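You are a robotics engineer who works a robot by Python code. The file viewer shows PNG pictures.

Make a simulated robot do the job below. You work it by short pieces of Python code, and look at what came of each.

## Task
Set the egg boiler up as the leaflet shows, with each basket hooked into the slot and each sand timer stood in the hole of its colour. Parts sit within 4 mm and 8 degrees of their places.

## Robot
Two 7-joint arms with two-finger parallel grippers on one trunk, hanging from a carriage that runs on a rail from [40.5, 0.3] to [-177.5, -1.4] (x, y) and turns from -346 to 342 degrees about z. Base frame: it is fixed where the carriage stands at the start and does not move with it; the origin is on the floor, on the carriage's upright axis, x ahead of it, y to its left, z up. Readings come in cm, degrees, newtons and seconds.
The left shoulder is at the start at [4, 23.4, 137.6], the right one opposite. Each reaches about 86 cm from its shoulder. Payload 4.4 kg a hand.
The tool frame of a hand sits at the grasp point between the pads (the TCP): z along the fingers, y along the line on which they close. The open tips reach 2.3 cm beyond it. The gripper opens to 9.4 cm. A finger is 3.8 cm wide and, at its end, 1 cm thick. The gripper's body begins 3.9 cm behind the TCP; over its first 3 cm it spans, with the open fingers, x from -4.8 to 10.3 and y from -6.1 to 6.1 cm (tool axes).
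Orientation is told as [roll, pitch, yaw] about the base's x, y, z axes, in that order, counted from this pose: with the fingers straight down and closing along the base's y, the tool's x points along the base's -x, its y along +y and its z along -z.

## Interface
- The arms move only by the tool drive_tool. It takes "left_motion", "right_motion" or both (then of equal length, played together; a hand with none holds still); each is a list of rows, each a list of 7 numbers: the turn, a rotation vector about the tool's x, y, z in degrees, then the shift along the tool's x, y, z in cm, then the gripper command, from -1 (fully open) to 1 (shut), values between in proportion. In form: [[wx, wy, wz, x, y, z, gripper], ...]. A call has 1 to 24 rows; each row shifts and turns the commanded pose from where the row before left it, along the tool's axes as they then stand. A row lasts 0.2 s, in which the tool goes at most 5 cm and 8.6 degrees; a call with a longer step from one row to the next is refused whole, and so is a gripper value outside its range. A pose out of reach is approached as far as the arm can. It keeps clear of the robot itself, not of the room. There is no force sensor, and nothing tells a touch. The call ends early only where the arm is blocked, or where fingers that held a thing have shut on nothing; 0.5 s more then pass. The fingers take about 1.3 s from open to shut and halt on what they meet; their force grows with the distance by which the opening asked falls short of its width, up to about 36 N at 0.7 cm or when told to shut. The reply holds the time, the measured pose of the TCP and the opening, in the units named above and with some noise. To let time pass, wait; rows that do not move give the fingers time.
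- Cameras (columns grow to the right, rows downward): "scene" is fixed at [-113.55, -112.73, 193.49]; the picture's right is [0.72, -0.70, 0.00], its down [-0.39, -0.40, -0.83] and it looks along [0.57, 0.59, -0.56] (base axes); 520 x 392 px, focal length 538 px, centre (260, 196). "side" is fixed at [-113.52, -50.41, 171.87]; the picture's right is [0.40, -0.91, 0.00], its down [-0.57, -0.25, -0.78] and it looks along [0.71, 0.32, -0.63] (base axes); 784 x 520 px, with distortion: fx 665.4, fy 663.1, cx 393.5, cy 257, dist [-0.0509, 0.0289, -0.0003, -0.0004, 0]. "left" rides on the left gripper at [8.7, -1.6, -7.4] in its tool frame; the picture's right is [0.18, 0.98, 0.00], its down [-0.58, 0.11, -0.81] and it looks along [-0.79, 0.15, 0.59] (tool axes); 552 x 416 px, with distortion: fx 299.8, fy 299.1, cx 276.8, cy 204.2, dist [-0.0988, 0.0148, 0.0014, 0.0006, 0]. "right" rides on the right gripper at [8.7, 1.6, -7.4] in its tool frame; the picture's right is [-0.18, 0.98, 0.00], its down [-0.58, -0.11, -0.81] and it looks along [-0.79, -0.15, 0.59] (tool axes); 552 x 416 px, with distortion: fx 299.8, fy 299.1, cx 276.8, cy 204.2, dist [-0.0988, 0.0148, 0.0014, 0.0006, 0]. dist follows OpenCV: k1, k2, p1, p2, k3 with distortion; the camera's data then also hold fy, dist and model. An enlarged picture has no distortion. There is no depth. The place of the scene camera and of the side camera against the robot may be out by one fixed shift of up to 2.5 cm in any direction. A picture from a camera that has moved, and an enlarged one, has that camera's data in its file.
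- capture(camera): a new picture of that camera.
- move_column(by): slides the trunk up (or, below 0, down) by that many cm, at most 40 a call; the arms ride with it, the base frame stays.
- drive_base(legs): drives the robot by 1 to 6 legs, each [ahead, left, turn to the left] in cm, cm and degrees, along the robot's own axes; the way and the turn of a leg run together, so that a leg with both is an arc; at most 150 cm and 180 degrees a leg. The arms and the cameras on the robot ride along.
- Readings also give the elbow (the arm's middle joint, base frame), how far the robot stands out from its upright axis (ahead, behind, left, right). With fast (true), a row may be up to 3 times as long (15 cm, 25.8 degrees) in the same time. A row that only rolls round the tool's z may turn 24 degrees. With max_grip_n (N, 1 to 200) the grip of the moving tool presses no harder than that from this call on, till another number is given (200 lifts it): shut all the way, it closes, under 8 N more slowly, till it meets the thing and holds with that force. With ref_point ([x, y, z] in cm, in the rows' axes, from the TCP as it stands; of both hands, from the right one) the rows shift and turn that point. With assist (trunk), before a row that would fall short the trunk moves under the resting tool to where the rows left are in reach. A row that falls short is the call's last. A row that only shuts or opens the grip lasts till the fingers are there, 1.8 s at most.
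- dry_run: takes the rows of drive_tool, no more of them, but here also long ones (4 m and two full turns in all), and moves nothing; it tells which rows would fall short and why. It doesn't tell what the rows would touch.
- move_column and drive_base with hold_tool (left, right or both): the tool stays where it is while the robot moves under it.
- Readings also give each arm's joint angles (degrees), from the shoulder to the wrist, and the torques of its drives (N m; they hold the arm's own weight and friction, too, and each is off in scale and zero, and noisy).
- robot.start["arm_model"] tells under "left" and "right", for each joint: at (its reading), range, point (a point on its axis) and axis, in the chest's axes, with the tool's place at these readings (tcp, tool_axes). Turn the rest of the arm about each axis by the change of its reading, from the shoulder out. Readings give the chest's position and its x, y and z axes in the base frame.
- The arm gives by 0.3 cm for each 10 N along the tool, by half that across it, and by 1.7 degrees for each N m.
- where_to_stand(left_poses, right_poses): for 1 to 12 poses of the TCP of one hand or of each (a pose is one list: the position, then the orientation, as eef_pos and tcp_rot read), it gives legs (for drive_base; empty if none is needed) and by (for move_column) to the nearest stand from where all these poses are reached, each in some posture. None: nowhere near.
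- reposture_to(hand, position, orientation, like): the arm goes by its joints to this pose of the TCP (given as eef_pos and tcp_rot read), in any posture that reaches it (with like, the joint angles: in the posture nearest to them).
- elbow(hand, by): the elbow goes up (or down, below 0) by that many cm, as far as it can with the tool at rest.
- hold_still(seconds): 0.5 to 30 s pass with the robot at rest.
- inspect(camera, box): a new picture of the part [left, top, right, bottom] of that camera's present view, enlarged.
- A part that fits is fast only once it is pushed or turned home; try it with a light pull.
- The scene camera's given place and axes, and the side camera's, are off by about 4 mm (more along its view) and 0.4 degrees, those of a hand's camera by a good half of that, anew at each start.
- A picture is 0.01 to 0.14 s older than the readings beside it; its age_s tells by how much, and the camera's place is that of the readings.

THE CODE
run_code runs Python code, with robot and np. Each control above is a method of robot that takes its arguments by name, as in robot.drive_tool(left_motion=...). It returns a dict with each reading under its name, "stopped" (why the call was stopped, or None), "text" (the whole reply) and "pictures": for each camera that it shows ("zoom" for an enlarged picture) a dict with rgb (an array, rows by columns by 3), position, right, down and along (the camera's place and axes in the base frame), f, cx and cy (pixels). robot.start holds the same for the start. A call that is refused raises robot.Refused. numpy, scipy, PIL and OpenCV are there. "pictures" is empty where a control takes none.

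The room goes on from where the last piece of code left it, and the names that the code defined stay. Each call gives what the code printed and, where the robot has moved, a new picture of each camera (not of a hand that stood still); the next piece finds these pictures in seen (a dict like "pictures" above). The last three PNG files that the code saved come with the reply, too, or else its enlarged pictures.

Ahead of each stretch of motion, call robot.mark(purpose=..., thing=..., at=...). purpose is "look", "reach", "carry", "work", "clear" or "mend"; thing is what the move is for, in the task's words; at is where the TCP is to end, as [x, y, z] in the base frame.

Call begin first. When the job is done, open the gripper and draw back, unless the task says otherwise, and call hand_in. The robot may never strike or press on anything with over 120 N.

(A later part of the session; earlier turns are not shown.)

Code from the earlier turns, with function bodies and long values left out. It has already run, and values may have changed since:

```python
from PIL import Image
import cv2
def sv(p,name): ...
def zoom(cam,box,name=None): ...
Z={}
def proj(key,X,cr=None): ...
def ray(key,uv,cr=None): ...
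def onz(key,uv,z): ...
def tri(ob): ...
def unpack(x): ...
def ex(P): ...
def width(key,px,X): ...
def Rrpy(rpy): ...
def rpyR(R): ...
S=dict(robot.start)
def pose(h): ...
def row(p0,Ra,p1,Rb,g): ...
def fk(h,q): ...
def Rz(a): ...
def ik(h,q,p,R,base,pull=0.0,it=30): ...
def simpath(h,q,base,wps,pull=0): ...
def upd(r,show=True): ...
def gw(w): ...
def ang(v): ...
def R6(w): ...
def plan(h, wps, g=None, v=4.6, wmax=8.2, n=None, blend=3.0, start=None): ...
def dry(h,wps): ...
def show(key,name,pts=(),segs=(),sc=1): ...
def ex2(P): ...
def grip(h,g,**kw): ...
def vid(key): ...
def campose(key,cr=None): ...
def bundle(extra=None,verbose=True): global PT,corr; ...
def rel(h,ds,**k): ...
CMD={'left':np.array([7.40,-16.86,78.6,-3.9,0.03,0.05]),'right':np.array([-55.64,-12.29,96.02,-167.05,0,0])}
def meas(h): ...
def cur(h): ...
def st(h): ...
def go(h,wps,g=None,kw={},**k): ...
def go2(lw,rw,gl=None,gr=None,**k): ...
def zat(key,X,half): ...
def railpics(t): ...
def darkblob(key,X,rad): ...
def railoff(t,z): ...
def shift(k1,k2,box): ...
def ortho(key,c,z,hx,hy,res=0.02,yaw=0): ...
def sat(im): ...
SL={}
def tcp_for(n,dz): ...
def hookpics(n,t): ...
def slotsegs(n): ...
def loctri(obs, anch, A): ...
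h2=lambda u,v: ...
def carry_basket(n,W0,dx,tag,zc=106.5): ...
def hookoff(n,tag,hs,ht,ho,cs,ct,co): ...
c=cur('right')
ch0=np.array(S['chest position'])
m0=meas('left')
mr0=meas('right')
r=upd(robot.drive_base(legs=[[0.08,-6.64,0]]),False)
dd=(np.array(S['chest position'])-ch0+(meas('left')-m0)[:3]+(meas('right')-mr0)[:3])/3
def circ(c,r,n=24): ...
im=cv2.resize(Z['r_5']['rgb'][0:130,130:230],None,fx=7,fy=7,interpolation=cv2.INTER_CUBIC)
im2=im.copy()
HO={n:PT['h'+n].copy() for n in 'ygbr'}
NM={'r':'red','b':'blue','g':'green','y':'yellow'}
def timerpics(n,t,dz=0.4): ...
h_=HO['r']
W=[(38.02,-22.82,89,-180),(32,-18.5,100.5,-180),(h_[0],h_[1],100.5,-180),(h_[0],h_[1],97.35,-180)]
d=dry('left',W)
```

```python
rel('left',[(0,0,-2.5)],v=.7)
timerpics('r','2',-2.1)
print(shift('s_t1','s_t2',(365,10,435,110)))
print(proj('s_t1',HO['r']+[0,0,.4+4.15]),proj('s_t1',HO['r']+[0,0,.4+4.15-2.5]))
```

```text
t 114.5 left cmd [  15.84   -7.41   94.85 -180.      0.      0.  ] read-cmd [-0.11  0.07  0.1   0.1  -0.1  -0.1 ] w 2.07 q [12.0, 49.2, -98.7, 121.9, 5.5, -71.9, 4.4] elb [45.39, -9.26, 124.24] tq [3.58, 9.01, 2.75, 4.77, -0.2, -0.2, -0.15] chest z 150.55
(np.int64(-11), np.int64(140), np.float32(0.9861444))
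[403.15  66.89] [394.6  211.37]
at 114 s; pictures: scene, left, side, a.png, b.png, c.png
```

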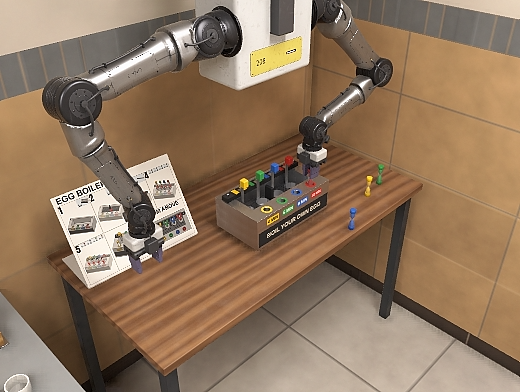

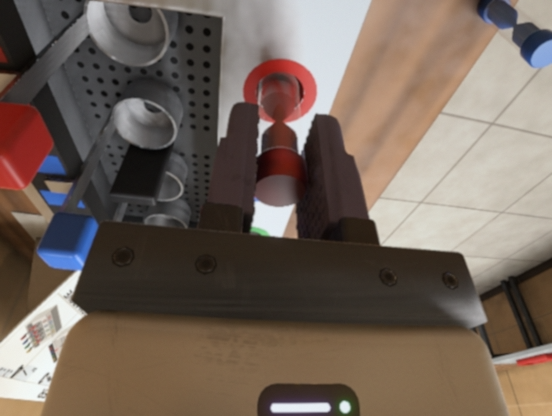

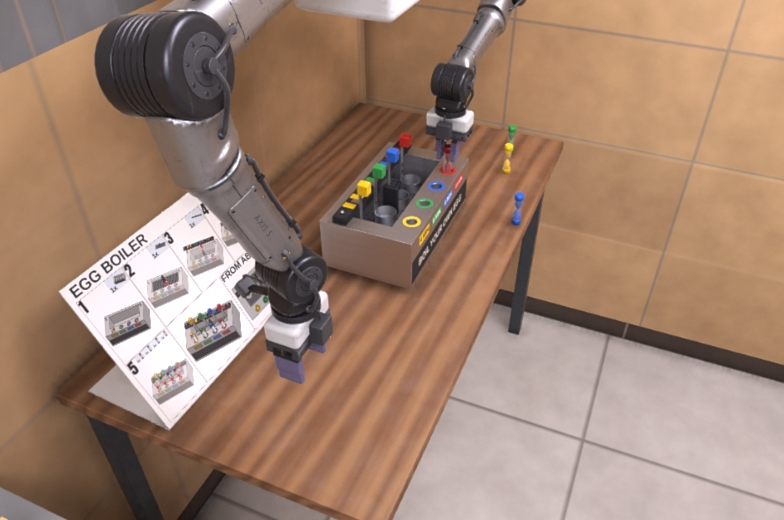

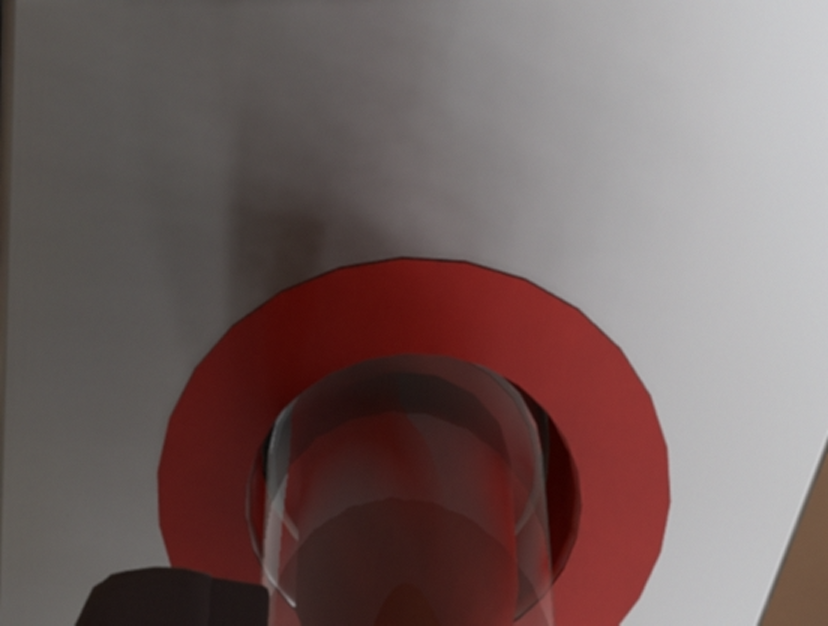

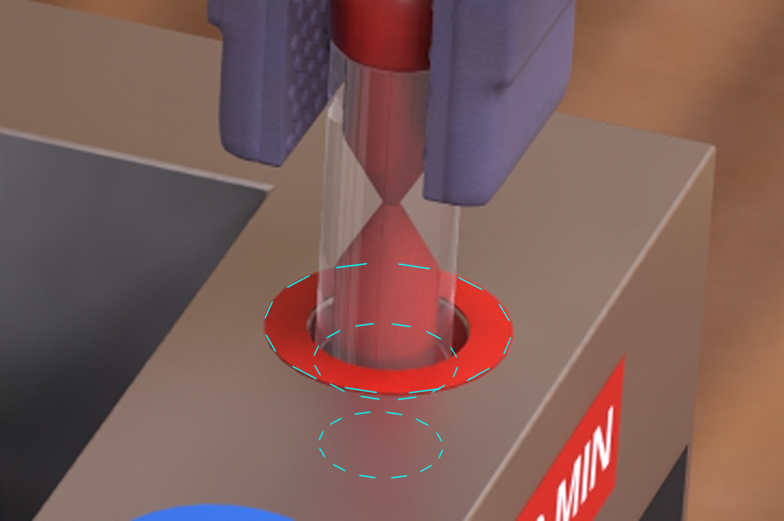

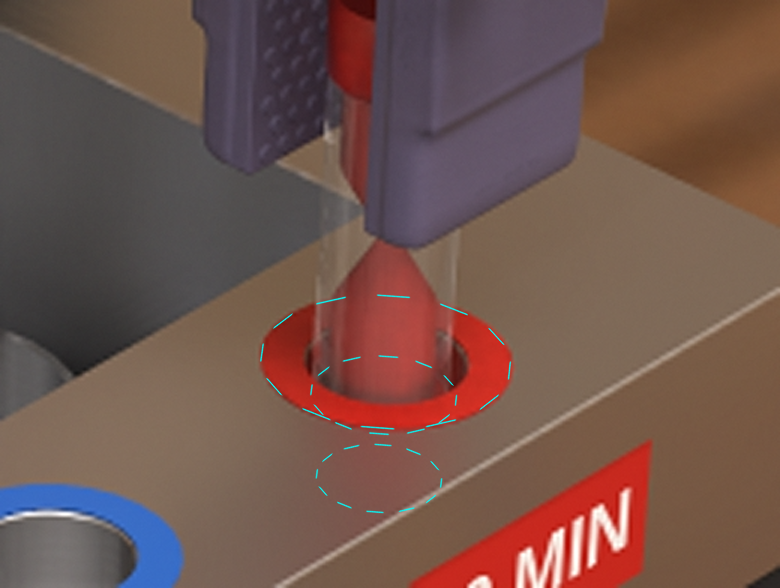

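```python
def next_timer(prev,n,via=[]):
    robot.mark(purpose='clear',thing=NM[prev]+' sand timer',at=[float(HO[prev][0]),float(HO[prev][1]),101])
    grip('left',gw(4.8))
    p=PT['t'+n]+[-0.04,-0.07,0]; c=cur('left')
    robot.mark(purpose='reach',thing=NM[n]+' sand timer',at=[float(p[0]),float(p[1]),83.9])
    W=[(c[0],c[1],101.5,-180)]+via+[(p[0],p[1],94,-180),(p[0],p[1],83.9,-180)]
    d=dry('left',W); print(d); assert d.startswith('every')
    go('left',W,v=4,blend=3)
    Z['l_g'+n]=zoom('left',[190,20,390,230])
    Image.fromarray(np.hstack([Z['l_10']['rgb'],Z['l_g'+n]['rgb']])).save('a.png')
next_timer('r','b',[(18,-17,100.5,-180)])
```

```text
t 115.4 left cmd [  15.84   -7.41   94.85 -180.      0.      0.  ] read-cmd [-0.35 -0.06  0.04  0.1  -0.1  -0.1 ] w 4.81 q [12.0, 49.0, -98.7, 121.8, 5.7, -71.9, 4.3] elb [45.86, -9.27, 123.85] tq [3.82, 8.75, 2.59, 5.53, -0.18, -0.2, -0.17] chest z 150.55
every row is in reach
t 118.1 left cmd [  19.69  -24.41   83.9  -180.      0.      0.  ] read-cmd [ 0.06 -0.   -0.12  0.1  -0.1  -0.1 ] w 4.81 q [23.8, 41.3, -92.9, 89.1, 28.8, -50.5, -16.6] elb [41.75, -16.27, 123.18] tq [9.47, 7.23, 4.55, 3.2, -0.23, -0.27, -0.16] chest z 150.54
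at 118 s; pictures: scene, left, side, a.png
```

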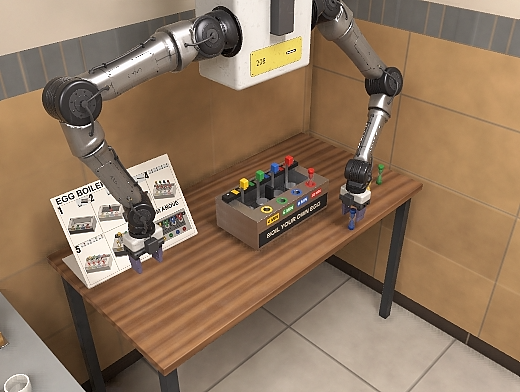

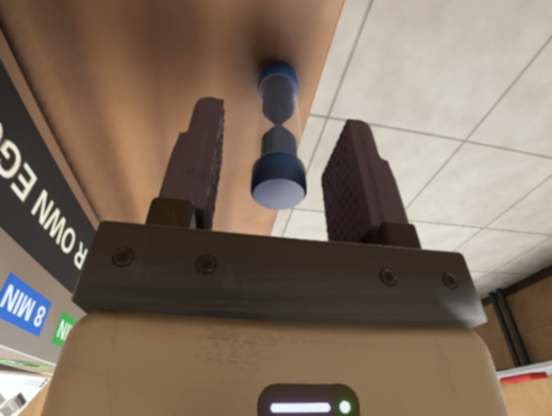

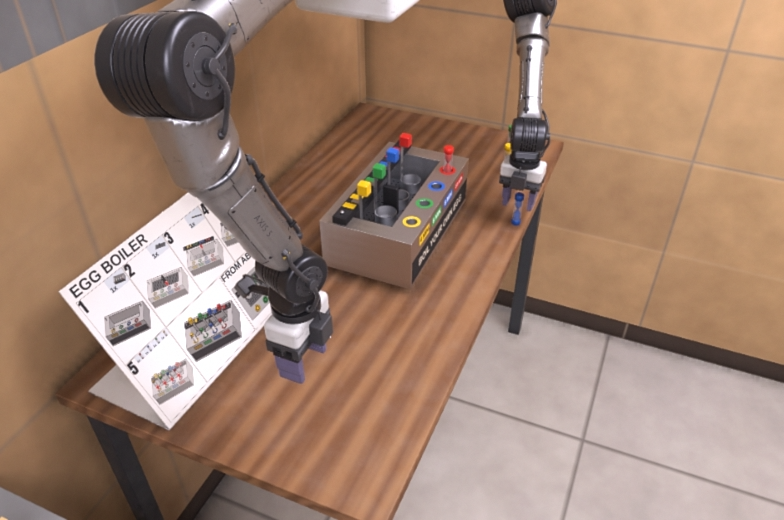

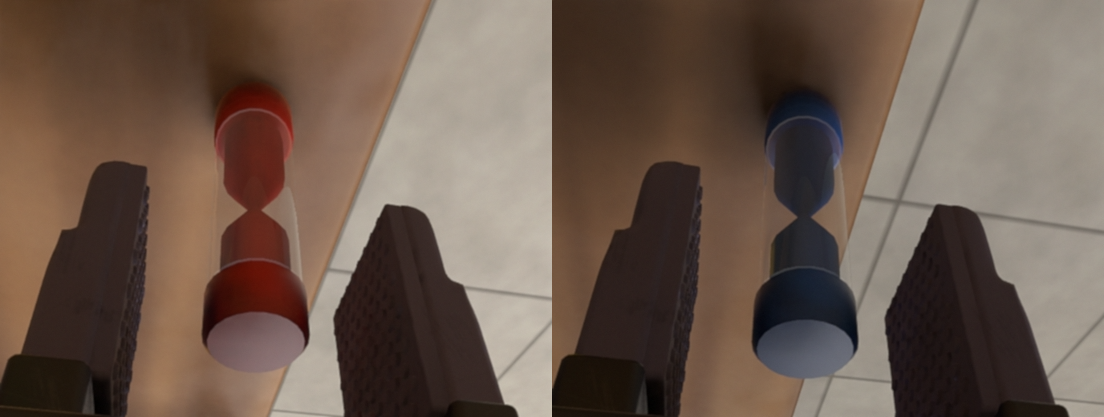

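```python
def carry_timer(n,via,dx,tag):
    grip('left',1,max_grip_n=14)
    h_=HO[n]+[dx,0,0]; c=cur('left')
    robot.mark(purpose='carry',thing=NM[n]+' sand timer',at=[float(h_[0]),float(h_[1]),94.85])
    W=[(c[0],c[1],89,-180)]+via+[(h_[0],h_[1],100.8,-180),(h_[0],h_[1],97.4,-180)]
    d=dry('left',W); print(d); assert d.startswith('every')
    go('left',W,v=4,blend=4)
    timerpics(n,tag,0.45)
carry_timer('b',[(16,-20,100.8,-180)],0.15,'3')
```

```text
t 120.4 left cmd [  19.69  -24.41   83.9  -180.      0.      0.  ] read-cmd [ 0.02 -0.05 -0.12  0.1  -0.1   0.  ] w 2.11 q [23.8, 41.3, -92.8, 89.1, 28.9, -50.6, -16.7] elb [41.65, -16.38, 122.55] tq [9.37, 8.79, 5.08, 3.17, -0.2, -0.26, -0.12] chest z 150.54
every row is in reach
t 122.8 left cmd [   8.5    -7.48   97.4  -180.      0.      0.  ] read-cmd [-0.22  0.    0.03  0.1  -0.1  -0.1 ] w 2.11 q [13.6, 38.6, -99.6, 124.1, 7.5, -84.1, 7.0] elb [40.31, -10.62, 120.02] tq [4.78, 5.49, 3.44, 6.63, -0.02, -0.15, -0.26] chest z 150.49
at 123 s; pictures: scene, left, side, a.png, b.png, c.png
```

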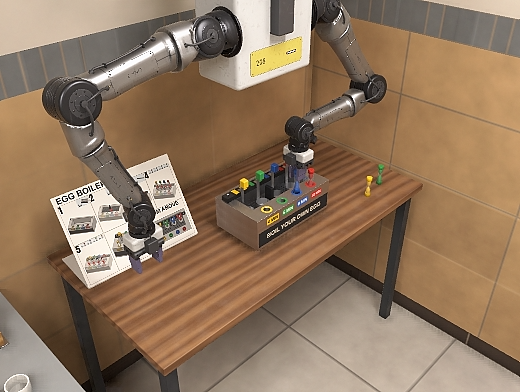

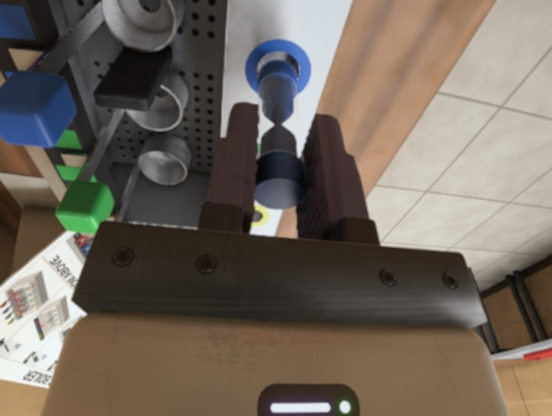

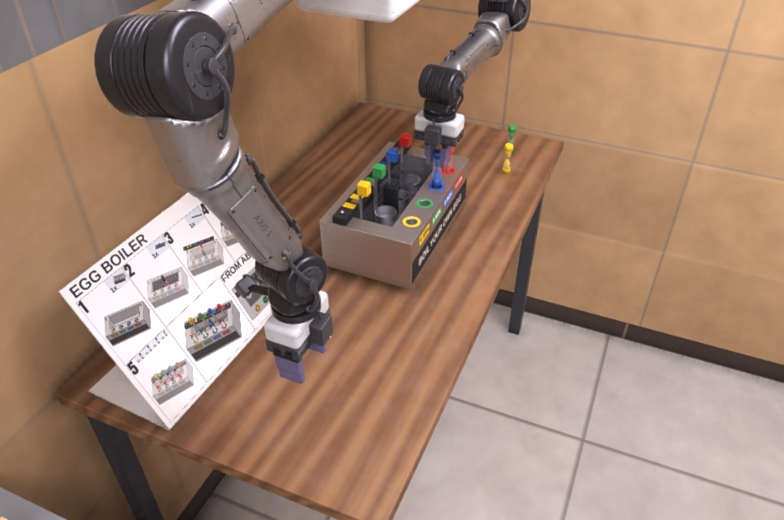

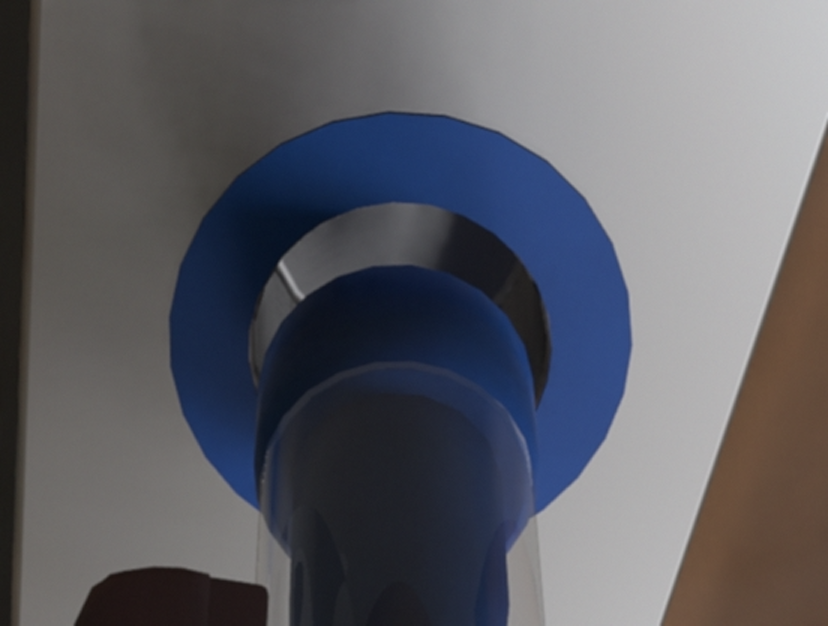

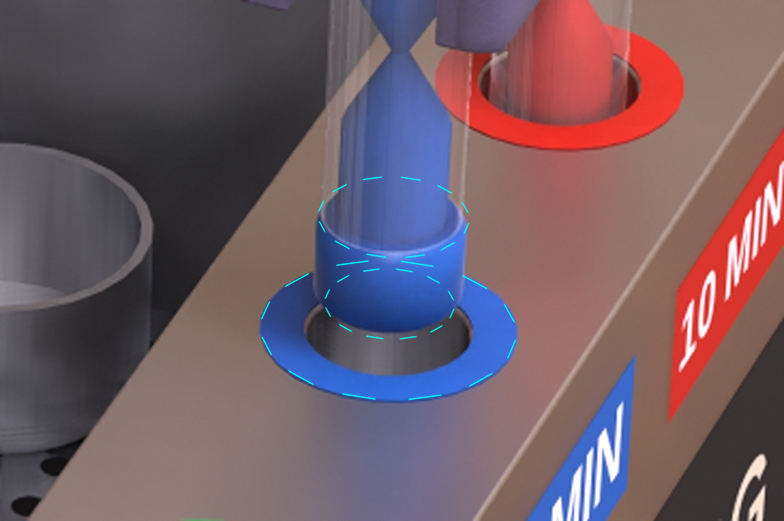

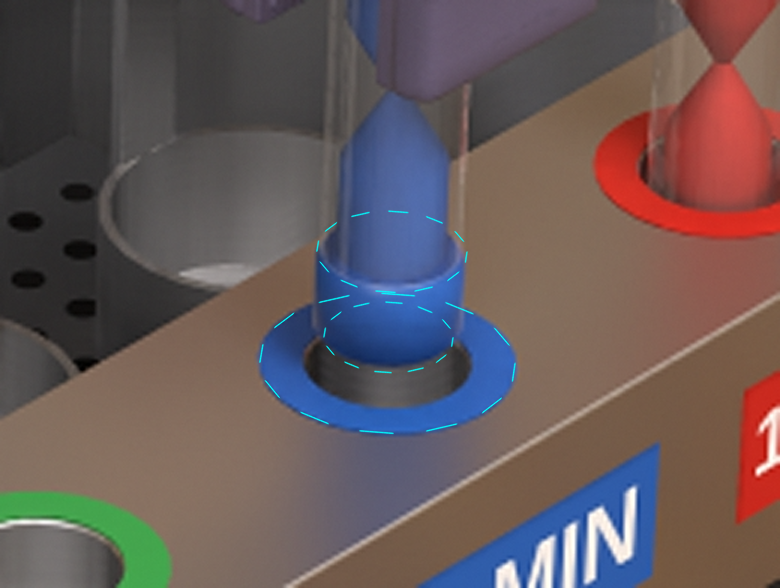

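```python
def insert_timer(n,t0,t1,d):
    rel('left',[(d[0],d[1],-0.3),(d[0],d[1],d[2])],v=.7,blend=.1)
    timerpics(n,t1,-2.05)
    sh=shift('s_t'+t0,'s_t'+t1,(365,5,435,100)); k=(proj('s_t'+t0,HO[n]+[0,0,2])-proj('s_t'+t0,HO[n]+[0,0,4.5]))[1]/2.5
    print('went down',sh[1]/k,sh); return sh[1]/k
dz=insert_timer('b','3','4',(-0.04,-0.04,-2.62))
if dz>2.4: next_timer('b','g',[(46,-12.8,100.5,-180)])
```

```text
t 124.4 left cmd [   8.46   -7.52   94.78 -180.      0.      0.  ] read-cmd [-0.17 -0.08 -0.06  0.1  -0.1  -0.1 ] w 2.11 q [13.0, 37.6, -99.4, 119.0, 7.2, -80.1, 6.6] elb [39.79, -10.97, 119.54] tq [4.9, 5.62, 2.83, 6.02, -0.06, -0.18, -0.17] chest z 150.49
went down 2.737314877672894 (np.int64(-5), np.int64(161), np.float32(0.9040879))
t 125.4 left cmd [   8.46   -7.52   94.78 -180.      0.      0.  ] read-cmd [-0.17 -0.09 -0.06  0.1  -0.1  -0.1 ] w 4.81 q [13.0, 37.6, -99.4, 119.0, 7.2, -80.1, 6.6] elb [39.79, -10.97, 119.54] tq [4.15, 4.99, 2.92, 6.15, -0.13, -0.22, -0.12] chest z 150.49
every row is in reach
t 129.3 left cmd [  51.91  -13.61   83.9  -180.      0.      0.  ] read-cmd [-0.01 -0.01  0.05  0.1  -0.1  -0.1 ] w 4.81 q [23.2, 64.3, -109.9, 71.0, 48.7, -6.7, -39.7] elb [51.67, -10.74, 132.53] tq [5.22, 18.15, 2.8, -2.15, -0.16, -0.36, -0.02] chest z 150.54
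at 129 s; pictures: scene, left, side, b.png, c.png, a.png
```

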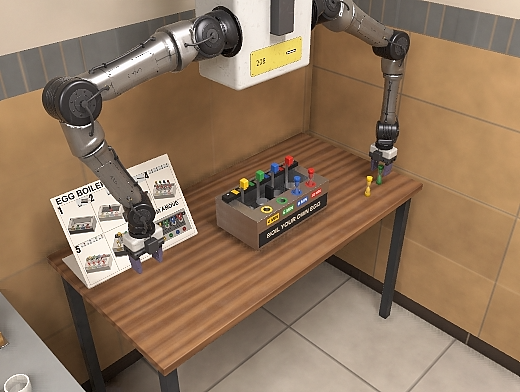

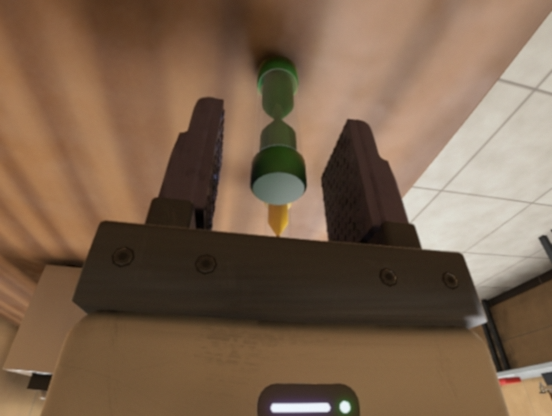

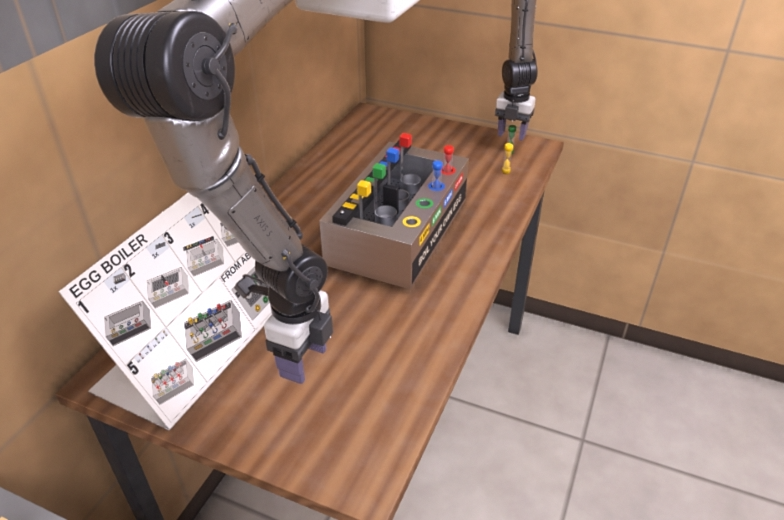

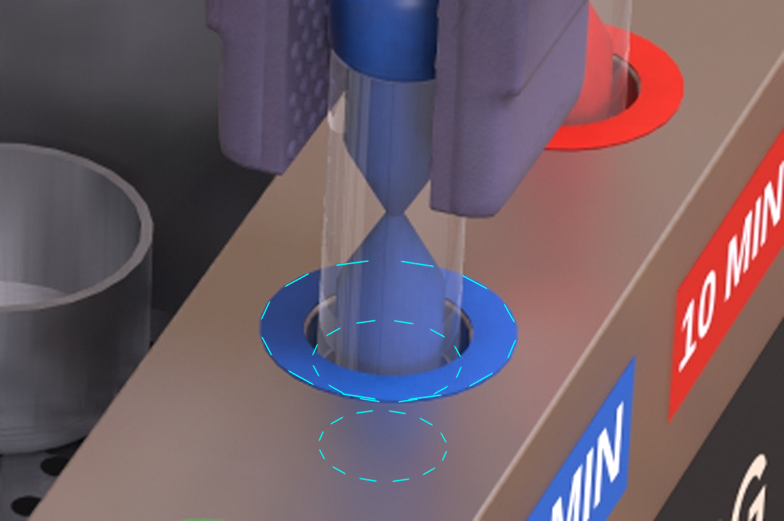

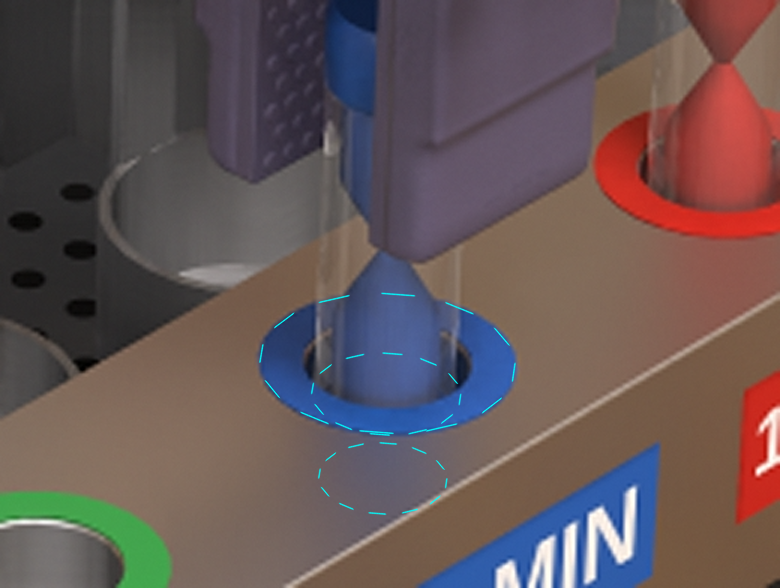

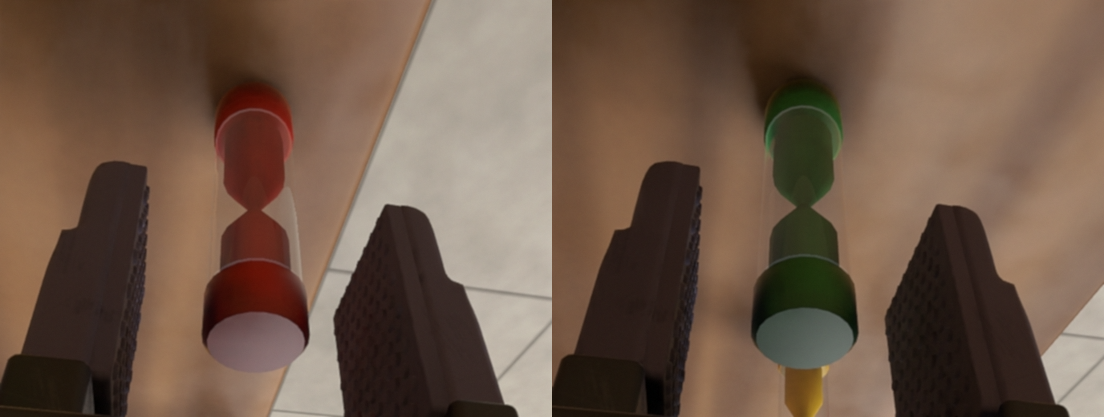

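```python
carry_timer('g',[(48,-14.5,100.8,-180),(3,-14.8,100.8,-180)],-0.05,'5')
```

```text
t 131.2 left cmd [  51.91  -13.61   83.9  -180.      0.      0.  ] read-cmd [ 0.01  0.01  0.03  0.1  -0.1  -0.1 ] w 2.12 q [23.2, 64.3, -110.0, 70.9, 48.7, -6.7, -39.7] elb [51.67, -10.74, 132.53] tq [5.41, 18.16, 2.65, -1.41, -0.03, -0.26, -0.09] chest z 150.54
every row is in reach
t 135.5 left cmd [   0.79   -7.56   97.4  -180.      0.      0.  ] read-cmd [-0.09 -0.04  0.09  0.1  -0.1  -0.1 ] w 2.12 q [15.5, 25.9, -101.0, 118.4, 10.4, -90.2, 10.3] elb [33.12, -12.88, 116.75] tq [4.94, 1.34, 3.43, 5.39, -0.14, -0.28, -0.1] chest z 150.55
at 135 s; pictures: scene, left, side, a.png, b.png, c.png
```

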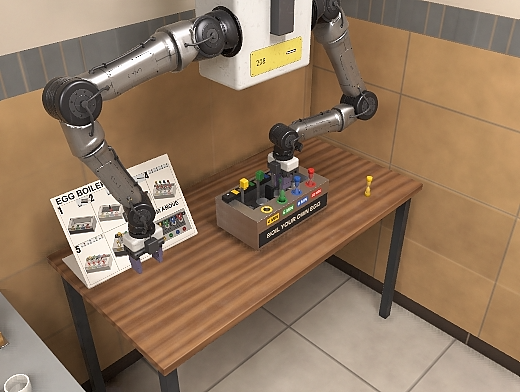

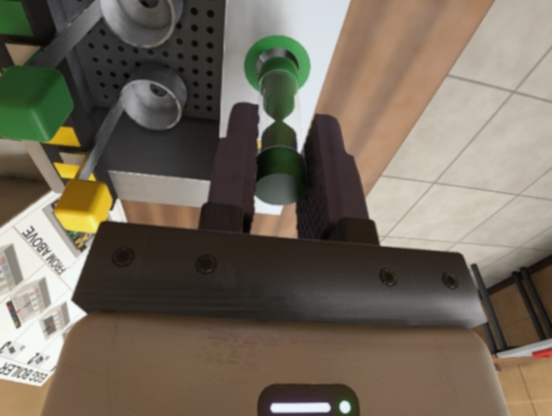

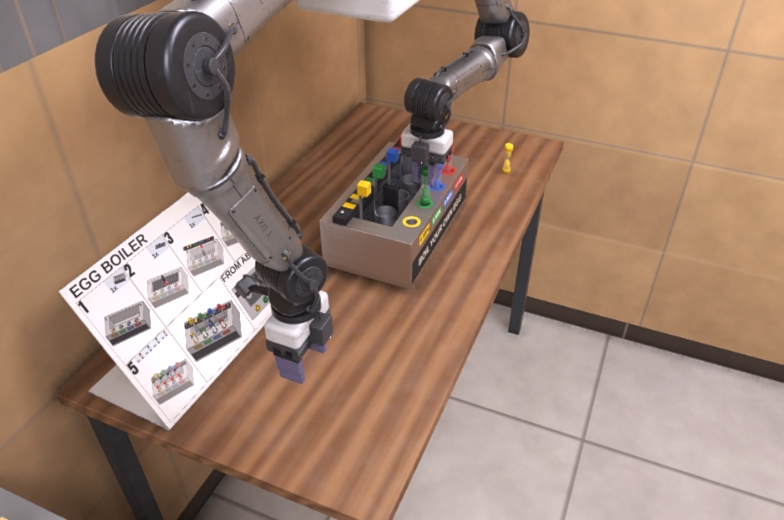

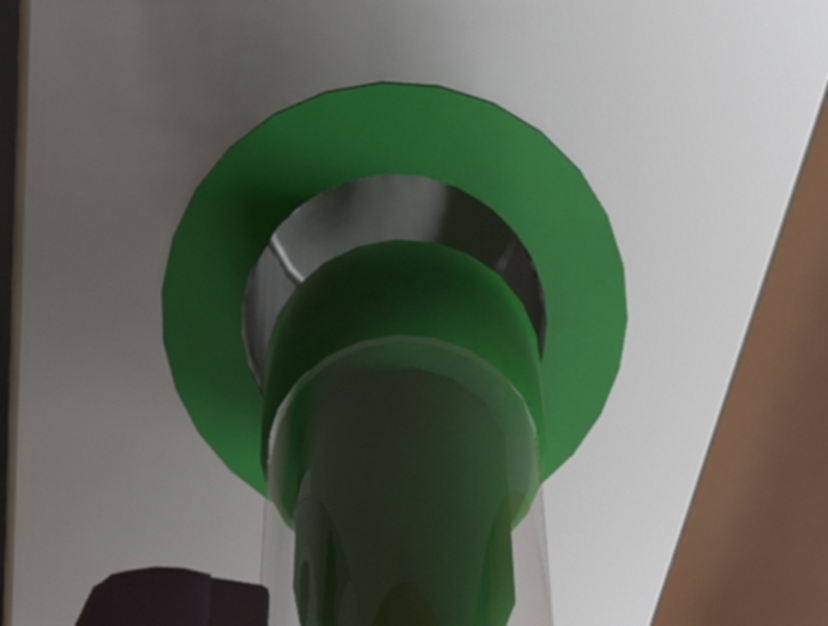

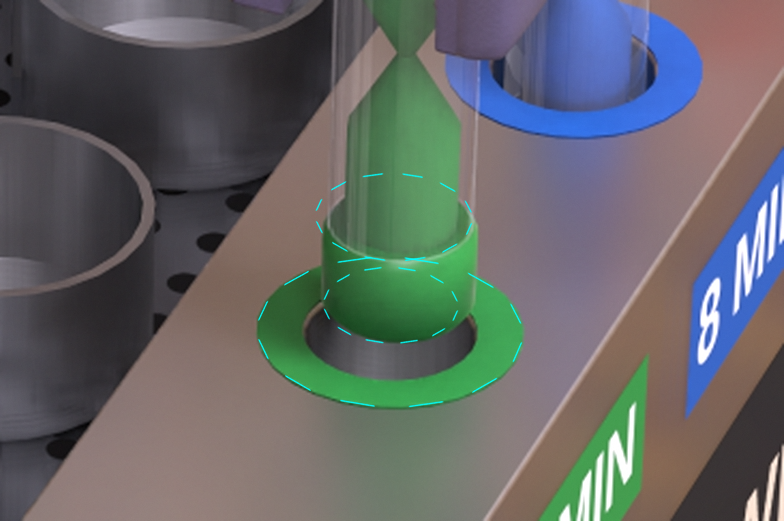

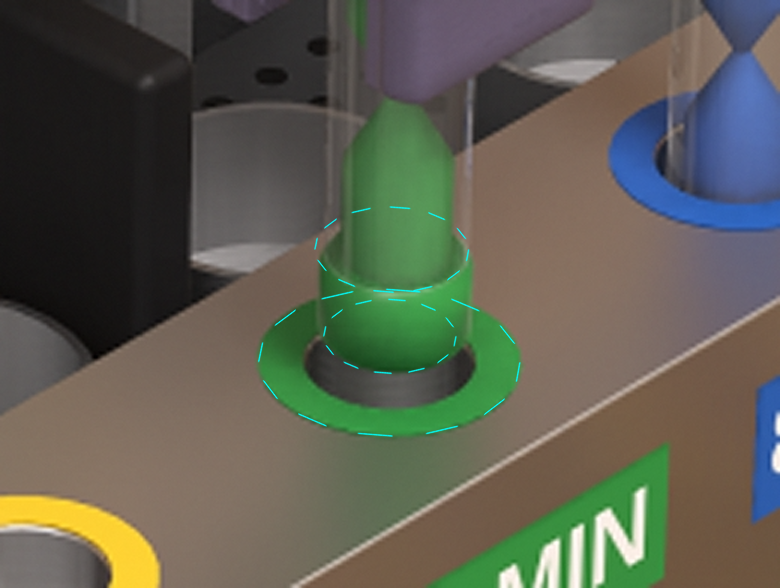

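```python
dz=insert_timer('g','5','6',(0.0,0.09,-2.6))
if dz>2.35: next_timer('g','y',[(36,-14.5,100.8,-180)])
```

```text
t 137.0 left cmd [   0.79   -7.47   94.8  -180.      0.      0.  ] read-cmd [-0.17 -0.22 -0.03  0.1  -0.1  -0.1 ] w 2.12 q [14.8, 25.4, -101.1, 113.5, 9.8, -85.9, 9.7] elb [32.66, -12.31, 116.41] tq [4.78, 1.41, 2.94, 6.3, -0.16, -0.1, -0.13] chest z 150.54
went down 2.6892334088154626 (np.int64(-8), np.int64(161), np.float32(0.8804625))
t 138.0 left cmd [   0.79   -7.47   94.8  -180.      0.      0.  ] read-cmd [-0.18 -0.21 -0.02  0.1  -0.1  -0.1 ] w 4.81 q [14.8, 25.4, -101.0, 113.5, 9.8, -85.9, 9.7] elb [32.66, -12.31, 116.41] tq [4.67, 1.82, 3.11, 6.75, -0.12, -0.3, -0.21] chest z 150.54
every row is in reach
t 141.9 left cmd [  41.38  -15.6    83.9  -180.      0.      0.  ] read-cmd [-0.14 -0.03 -0.07  0.1   0.   -0.3 ] w 4.81 q [22.3, 61.1, -104.1, 84.0, 26.1, -22.9, -17.1] elb [50.69, -11.42, 131.0] tq [5.99, 16.78, 3.38, 0.28, -0.21, -0.36, -0.1] chest z 150.6
at 142 s; pictures: scene, left, side, b.png, c.png, a.png
```

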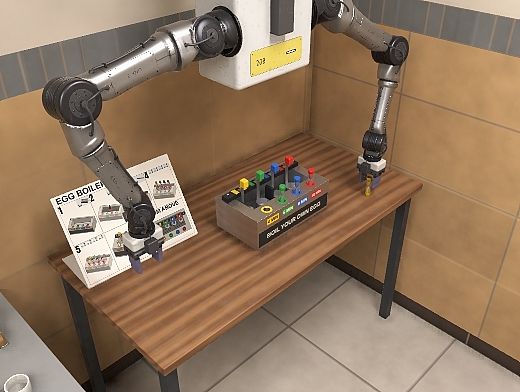

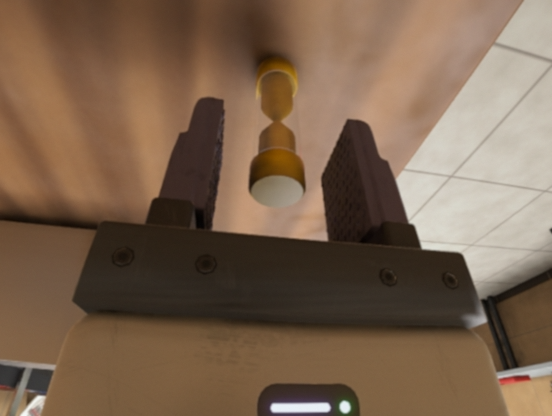

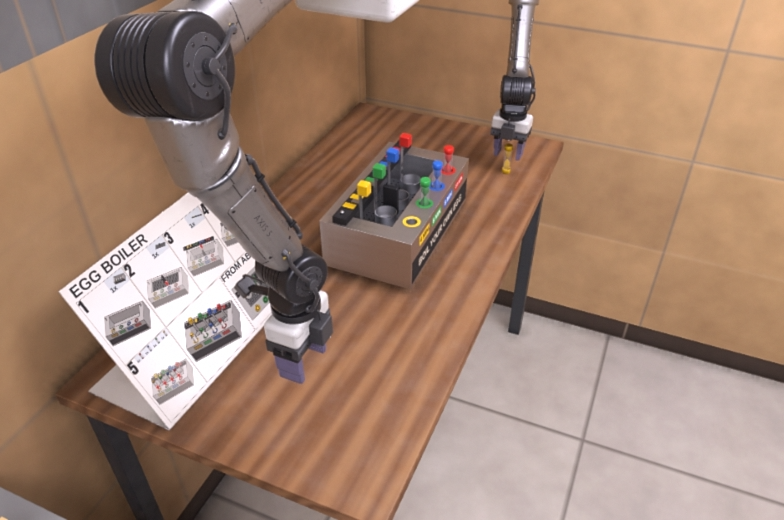

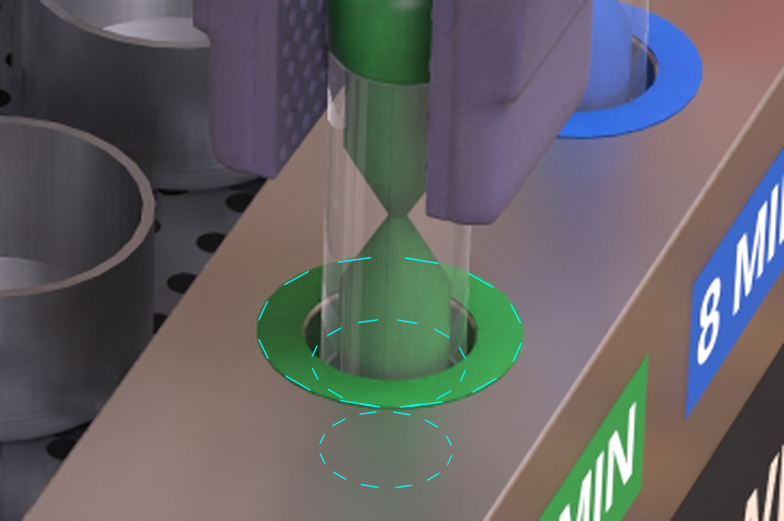

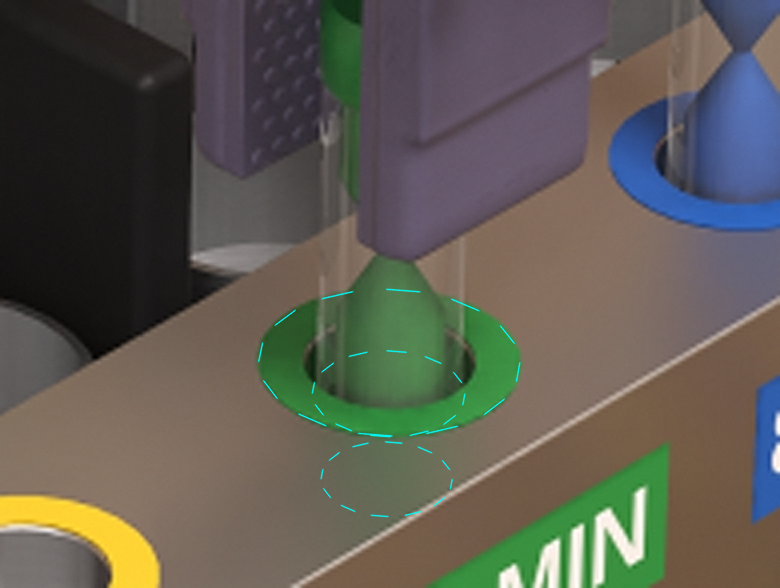

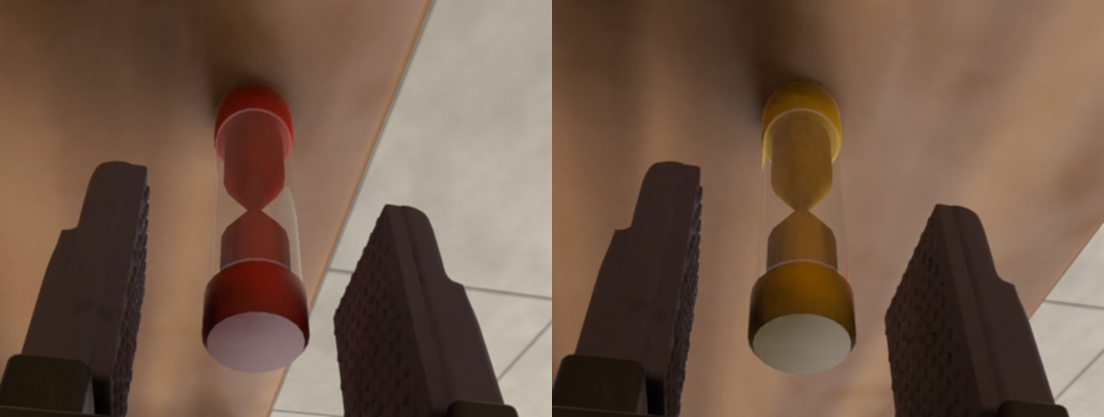

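```python
CMD['left'][1]-=0.08
carry_timer('y',[(36,-15.5,100.8,-180),(-4.8,-14.8,100.8,-180)],0.0,'7')
```

```text
t 143.8 left cmd [  41.38  -15.68   83.9  -180.      0.      0.  ] read-cmd [-0.12  0.05 -0.07  0.1   0.   -0.3 ] w 2.14 q [22.3, 61.2, -104.1, 84.0, 26.1, -22.8, -17.1] elb [50.69, -11.42, 131.0] tq [5.96, 15.64, 3.13, 0.74, -0.08, -0.26, -0.17] chest z 150.59
every row is in reach
t 148.1 left cmd [  -6.66   -7.62   97.4  -180.      0.      0.  ] read-cmd [-0.15  0.01 -0.05  0.1   0.   -0.3 ] w 2.14 q [17.3, 13.7, -102.2, 110.5, 14.0, -93.3, 13.4] elb [25.22, -14.48, 114.83] tq [6.05, -2.11, 3.9, 6.12, -0.1, -0.27, -0.15] chest z 150.46
at 148 s; pictures: scene, left, side, a.png, b.png, c.png
```

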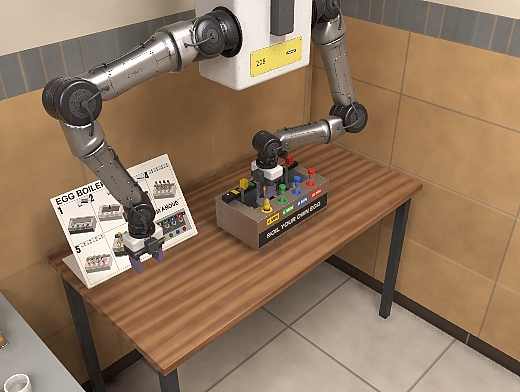

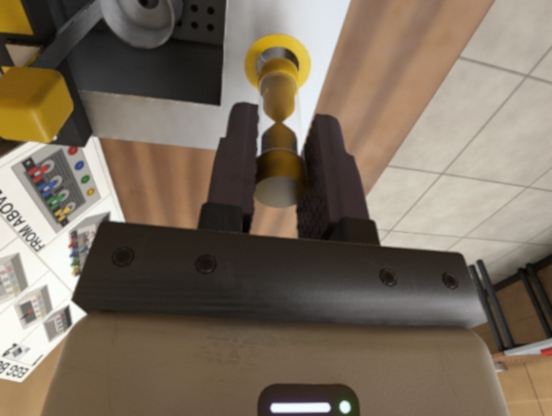

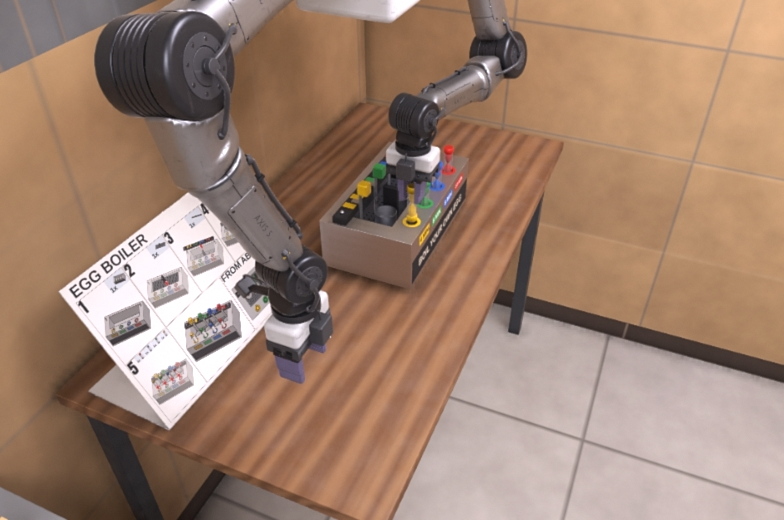

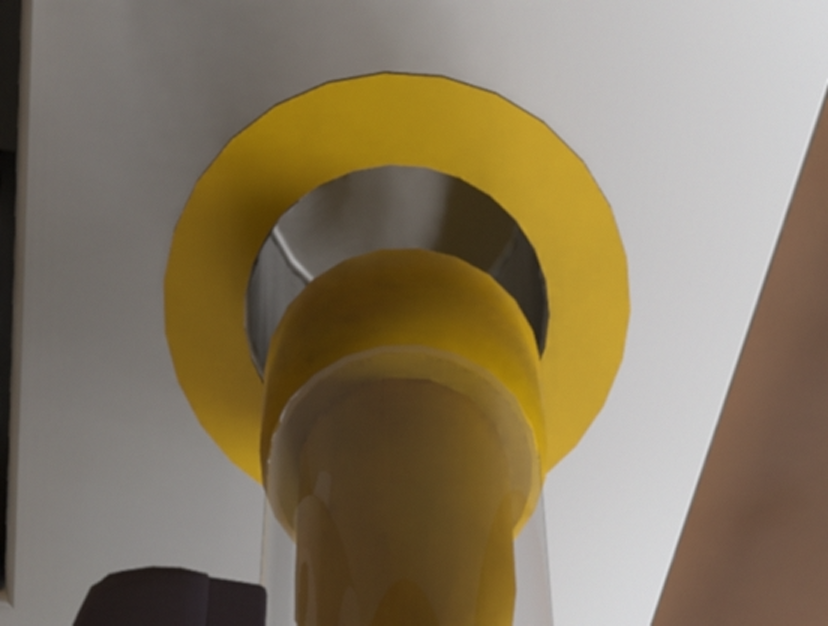

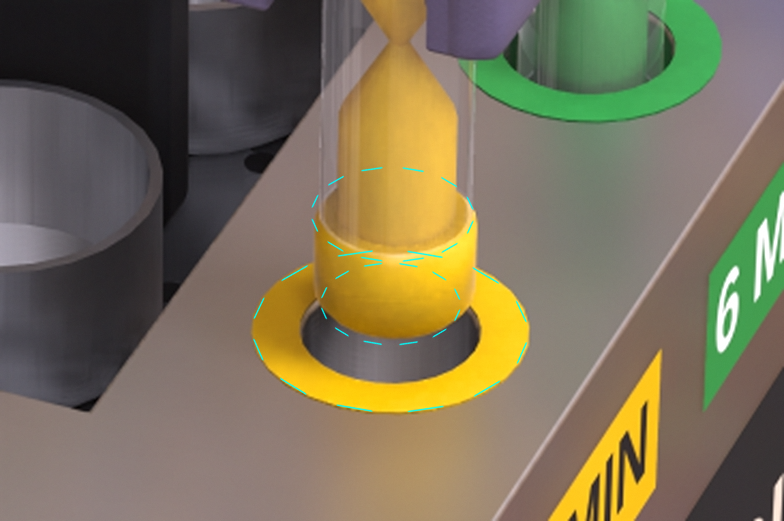

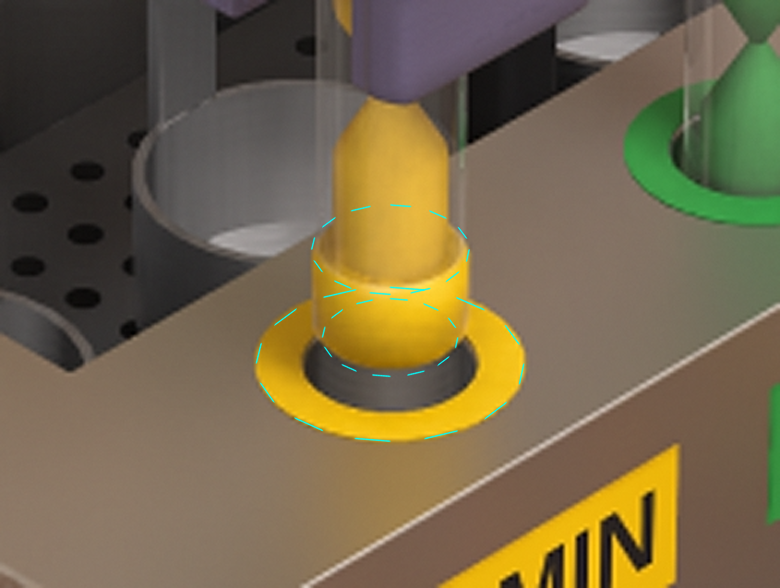

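```python
dz=insert_timer('y','7','8',(0.06,0.05,-2.65))
if dz>2.35:
    robot.mark(purpose='clear',thing='yellow sand timer',at=[24,-28,106])
    grip('left',gw(4.8))
    c=cur('left'); W=[(c[0],c[1],103,-180),(24,-28,106,-180)]
    d=dry('left',W); print(d); assert d.startswith('every')
    go('left',W,g=-1,v=4,blend=3)
    Z['s_f']=zoom('side',[310,120,490,250],'a.png');Z['c_f']=zoom('scene',[210,145,335,235],'b.png');zoom('side',[330,130,430,225],'c.png')
```

```text
t 149.5 left cmd [  -6.6    -7.57   94.75 -180.      0.      0.  ] read-cmd [-0.14 -0.04  0.2   0.1   0.   -0.3 ] w 2.14 q [16.4, 13.6, -102.6, 105.9, 13.0, -88.9, 12.7] elb [25.16, -14.01, 114.57] tq [5.25, -1.85, 3.51, 6.1, -0.19, -0.22, -0.12] chest z 150.46
went down 2.59428272366907 (np.int64(-10), np.int64(158), np.float32(0.82140076))
t 150.3 left cmd [  -6.6    -7.57   94.75 -180.      0.      0.  ] read-cmd [-0.26 -0.23  0.15  0.1   0.   -0.3 ] w 4.81 q [16.5, 13.6, -102.6, 105.8, 13.1, -88.9, 12.6] elb [24.93, -13.92, 114.51] tq [5.23, -2.49, 3.87, 5.96, -0.13, -0.19, -0.1] chest z 150.46
every row is in reach
t 153.4 left cmd [  24.  -28.  106. -180.    0.    0.] read-cmd [-0.17 -0.07  0.04  0.    0.   -0.4 ] w 9.34 q [39.4, 63.9, -88.8, 126.8, 43.8, -69.7, -18.5] elb [51.4, -16.43, 135.94] tq [10.2, 9.75, 6.98, 3.82, -0.22, -0.34, -0.04] chest z 150.47
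at 153 s; pictures: scene, left, side, a.png, b.png, c.png
```

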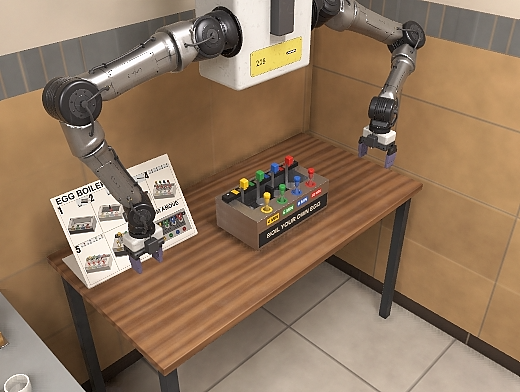

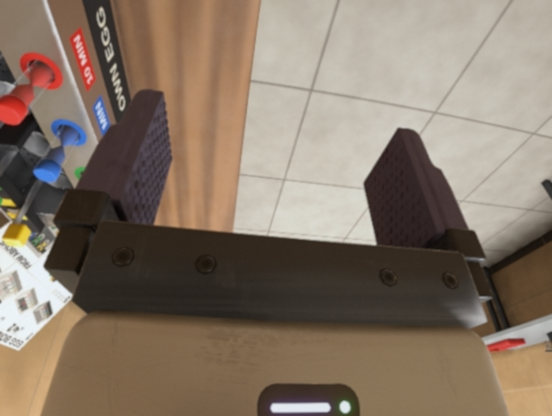

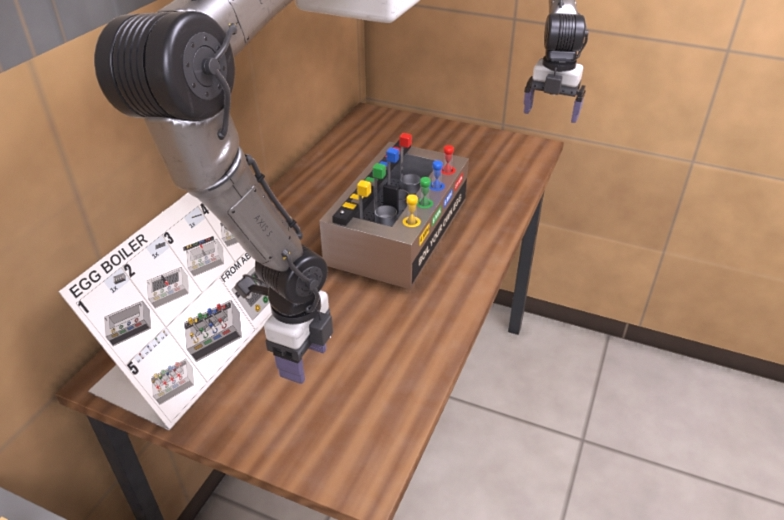

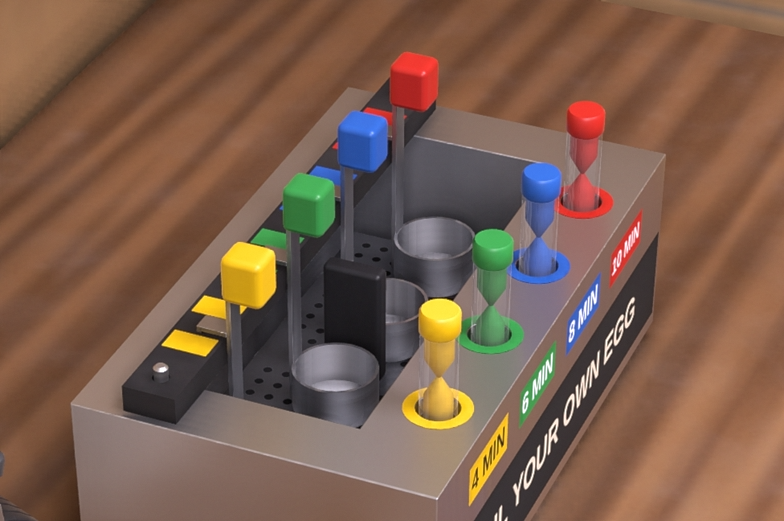

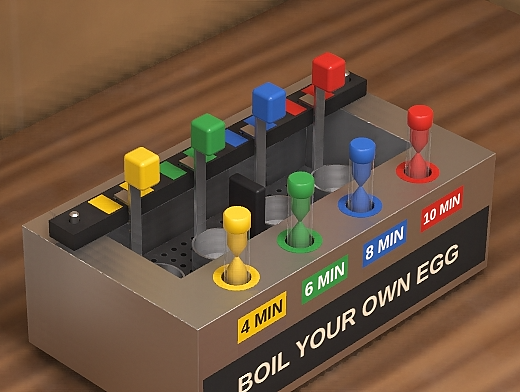

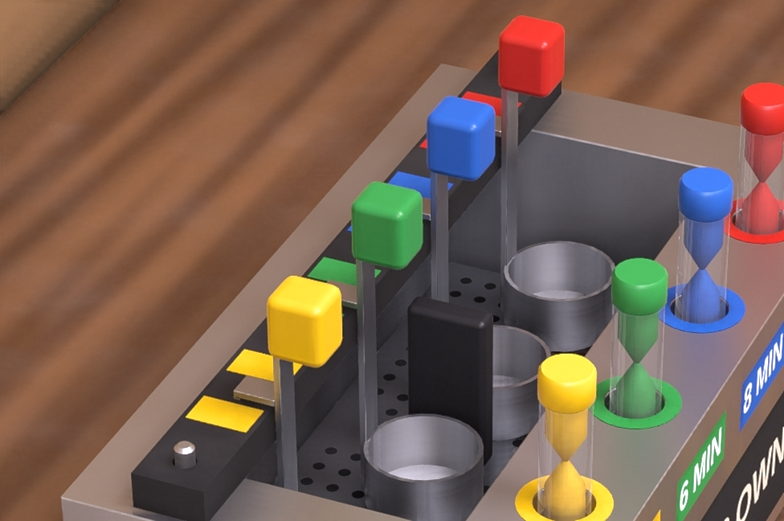

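```python
for n,a,b in[('y',(248,276),(142,169)),('g',(309,204.5),(208,135)),('b',(363,141.5),(269,103.5)),('r',(414,81),(328,72.5))]:
    X=tri([('s_f',*a),('c_f',*b)]); print('basket',n,X-(SL[n]+[0,-2.84,3.95]))
for n,a,b in[('y',(440,309),(236.5,213)),('g',(493,239),(301,178)),('b',(542,173),(362,144)),('r',(586.5,109.5),(420,111))]:
    X=tri([('s_f',*a),('c_f',*b)]); print('timer top',n,X-HO[n])
print('boiler',onz('s_f',(437,497),89.03)-PT['Bfl'],onz('s_f',(666,155),89.03)-PT['Bfr'])
print('plate handle',tri([('s_f',356,268),('c_f',247,183)]),(PT['Ibr']+PT['Ifl'])/2)
```

```text
basket y [ 0.02  0.15 -0.04]
basket g [0.08 0.04 0.06]
basket b [0.   0.03 0.05]
basket r [-0.02  0.    0.11]
timer top y [-0.   -0.    6.24]
timer top g [-0.05 -0.04  6.16]
timer top b [-0.19 -0.11  6.2 ]
timer top r [-0.24 -0.09  6.27]
boiler [0.08 0.06 0.01] [-0.15 -0.09  0.02]
plate handle [ 4.19  1.93 88.84] [ 4.42  2.07 89.03]
at 153 s; pictures: none, as the robot has not moved
```

Request:
hand_in()

```text
Handed in.
```

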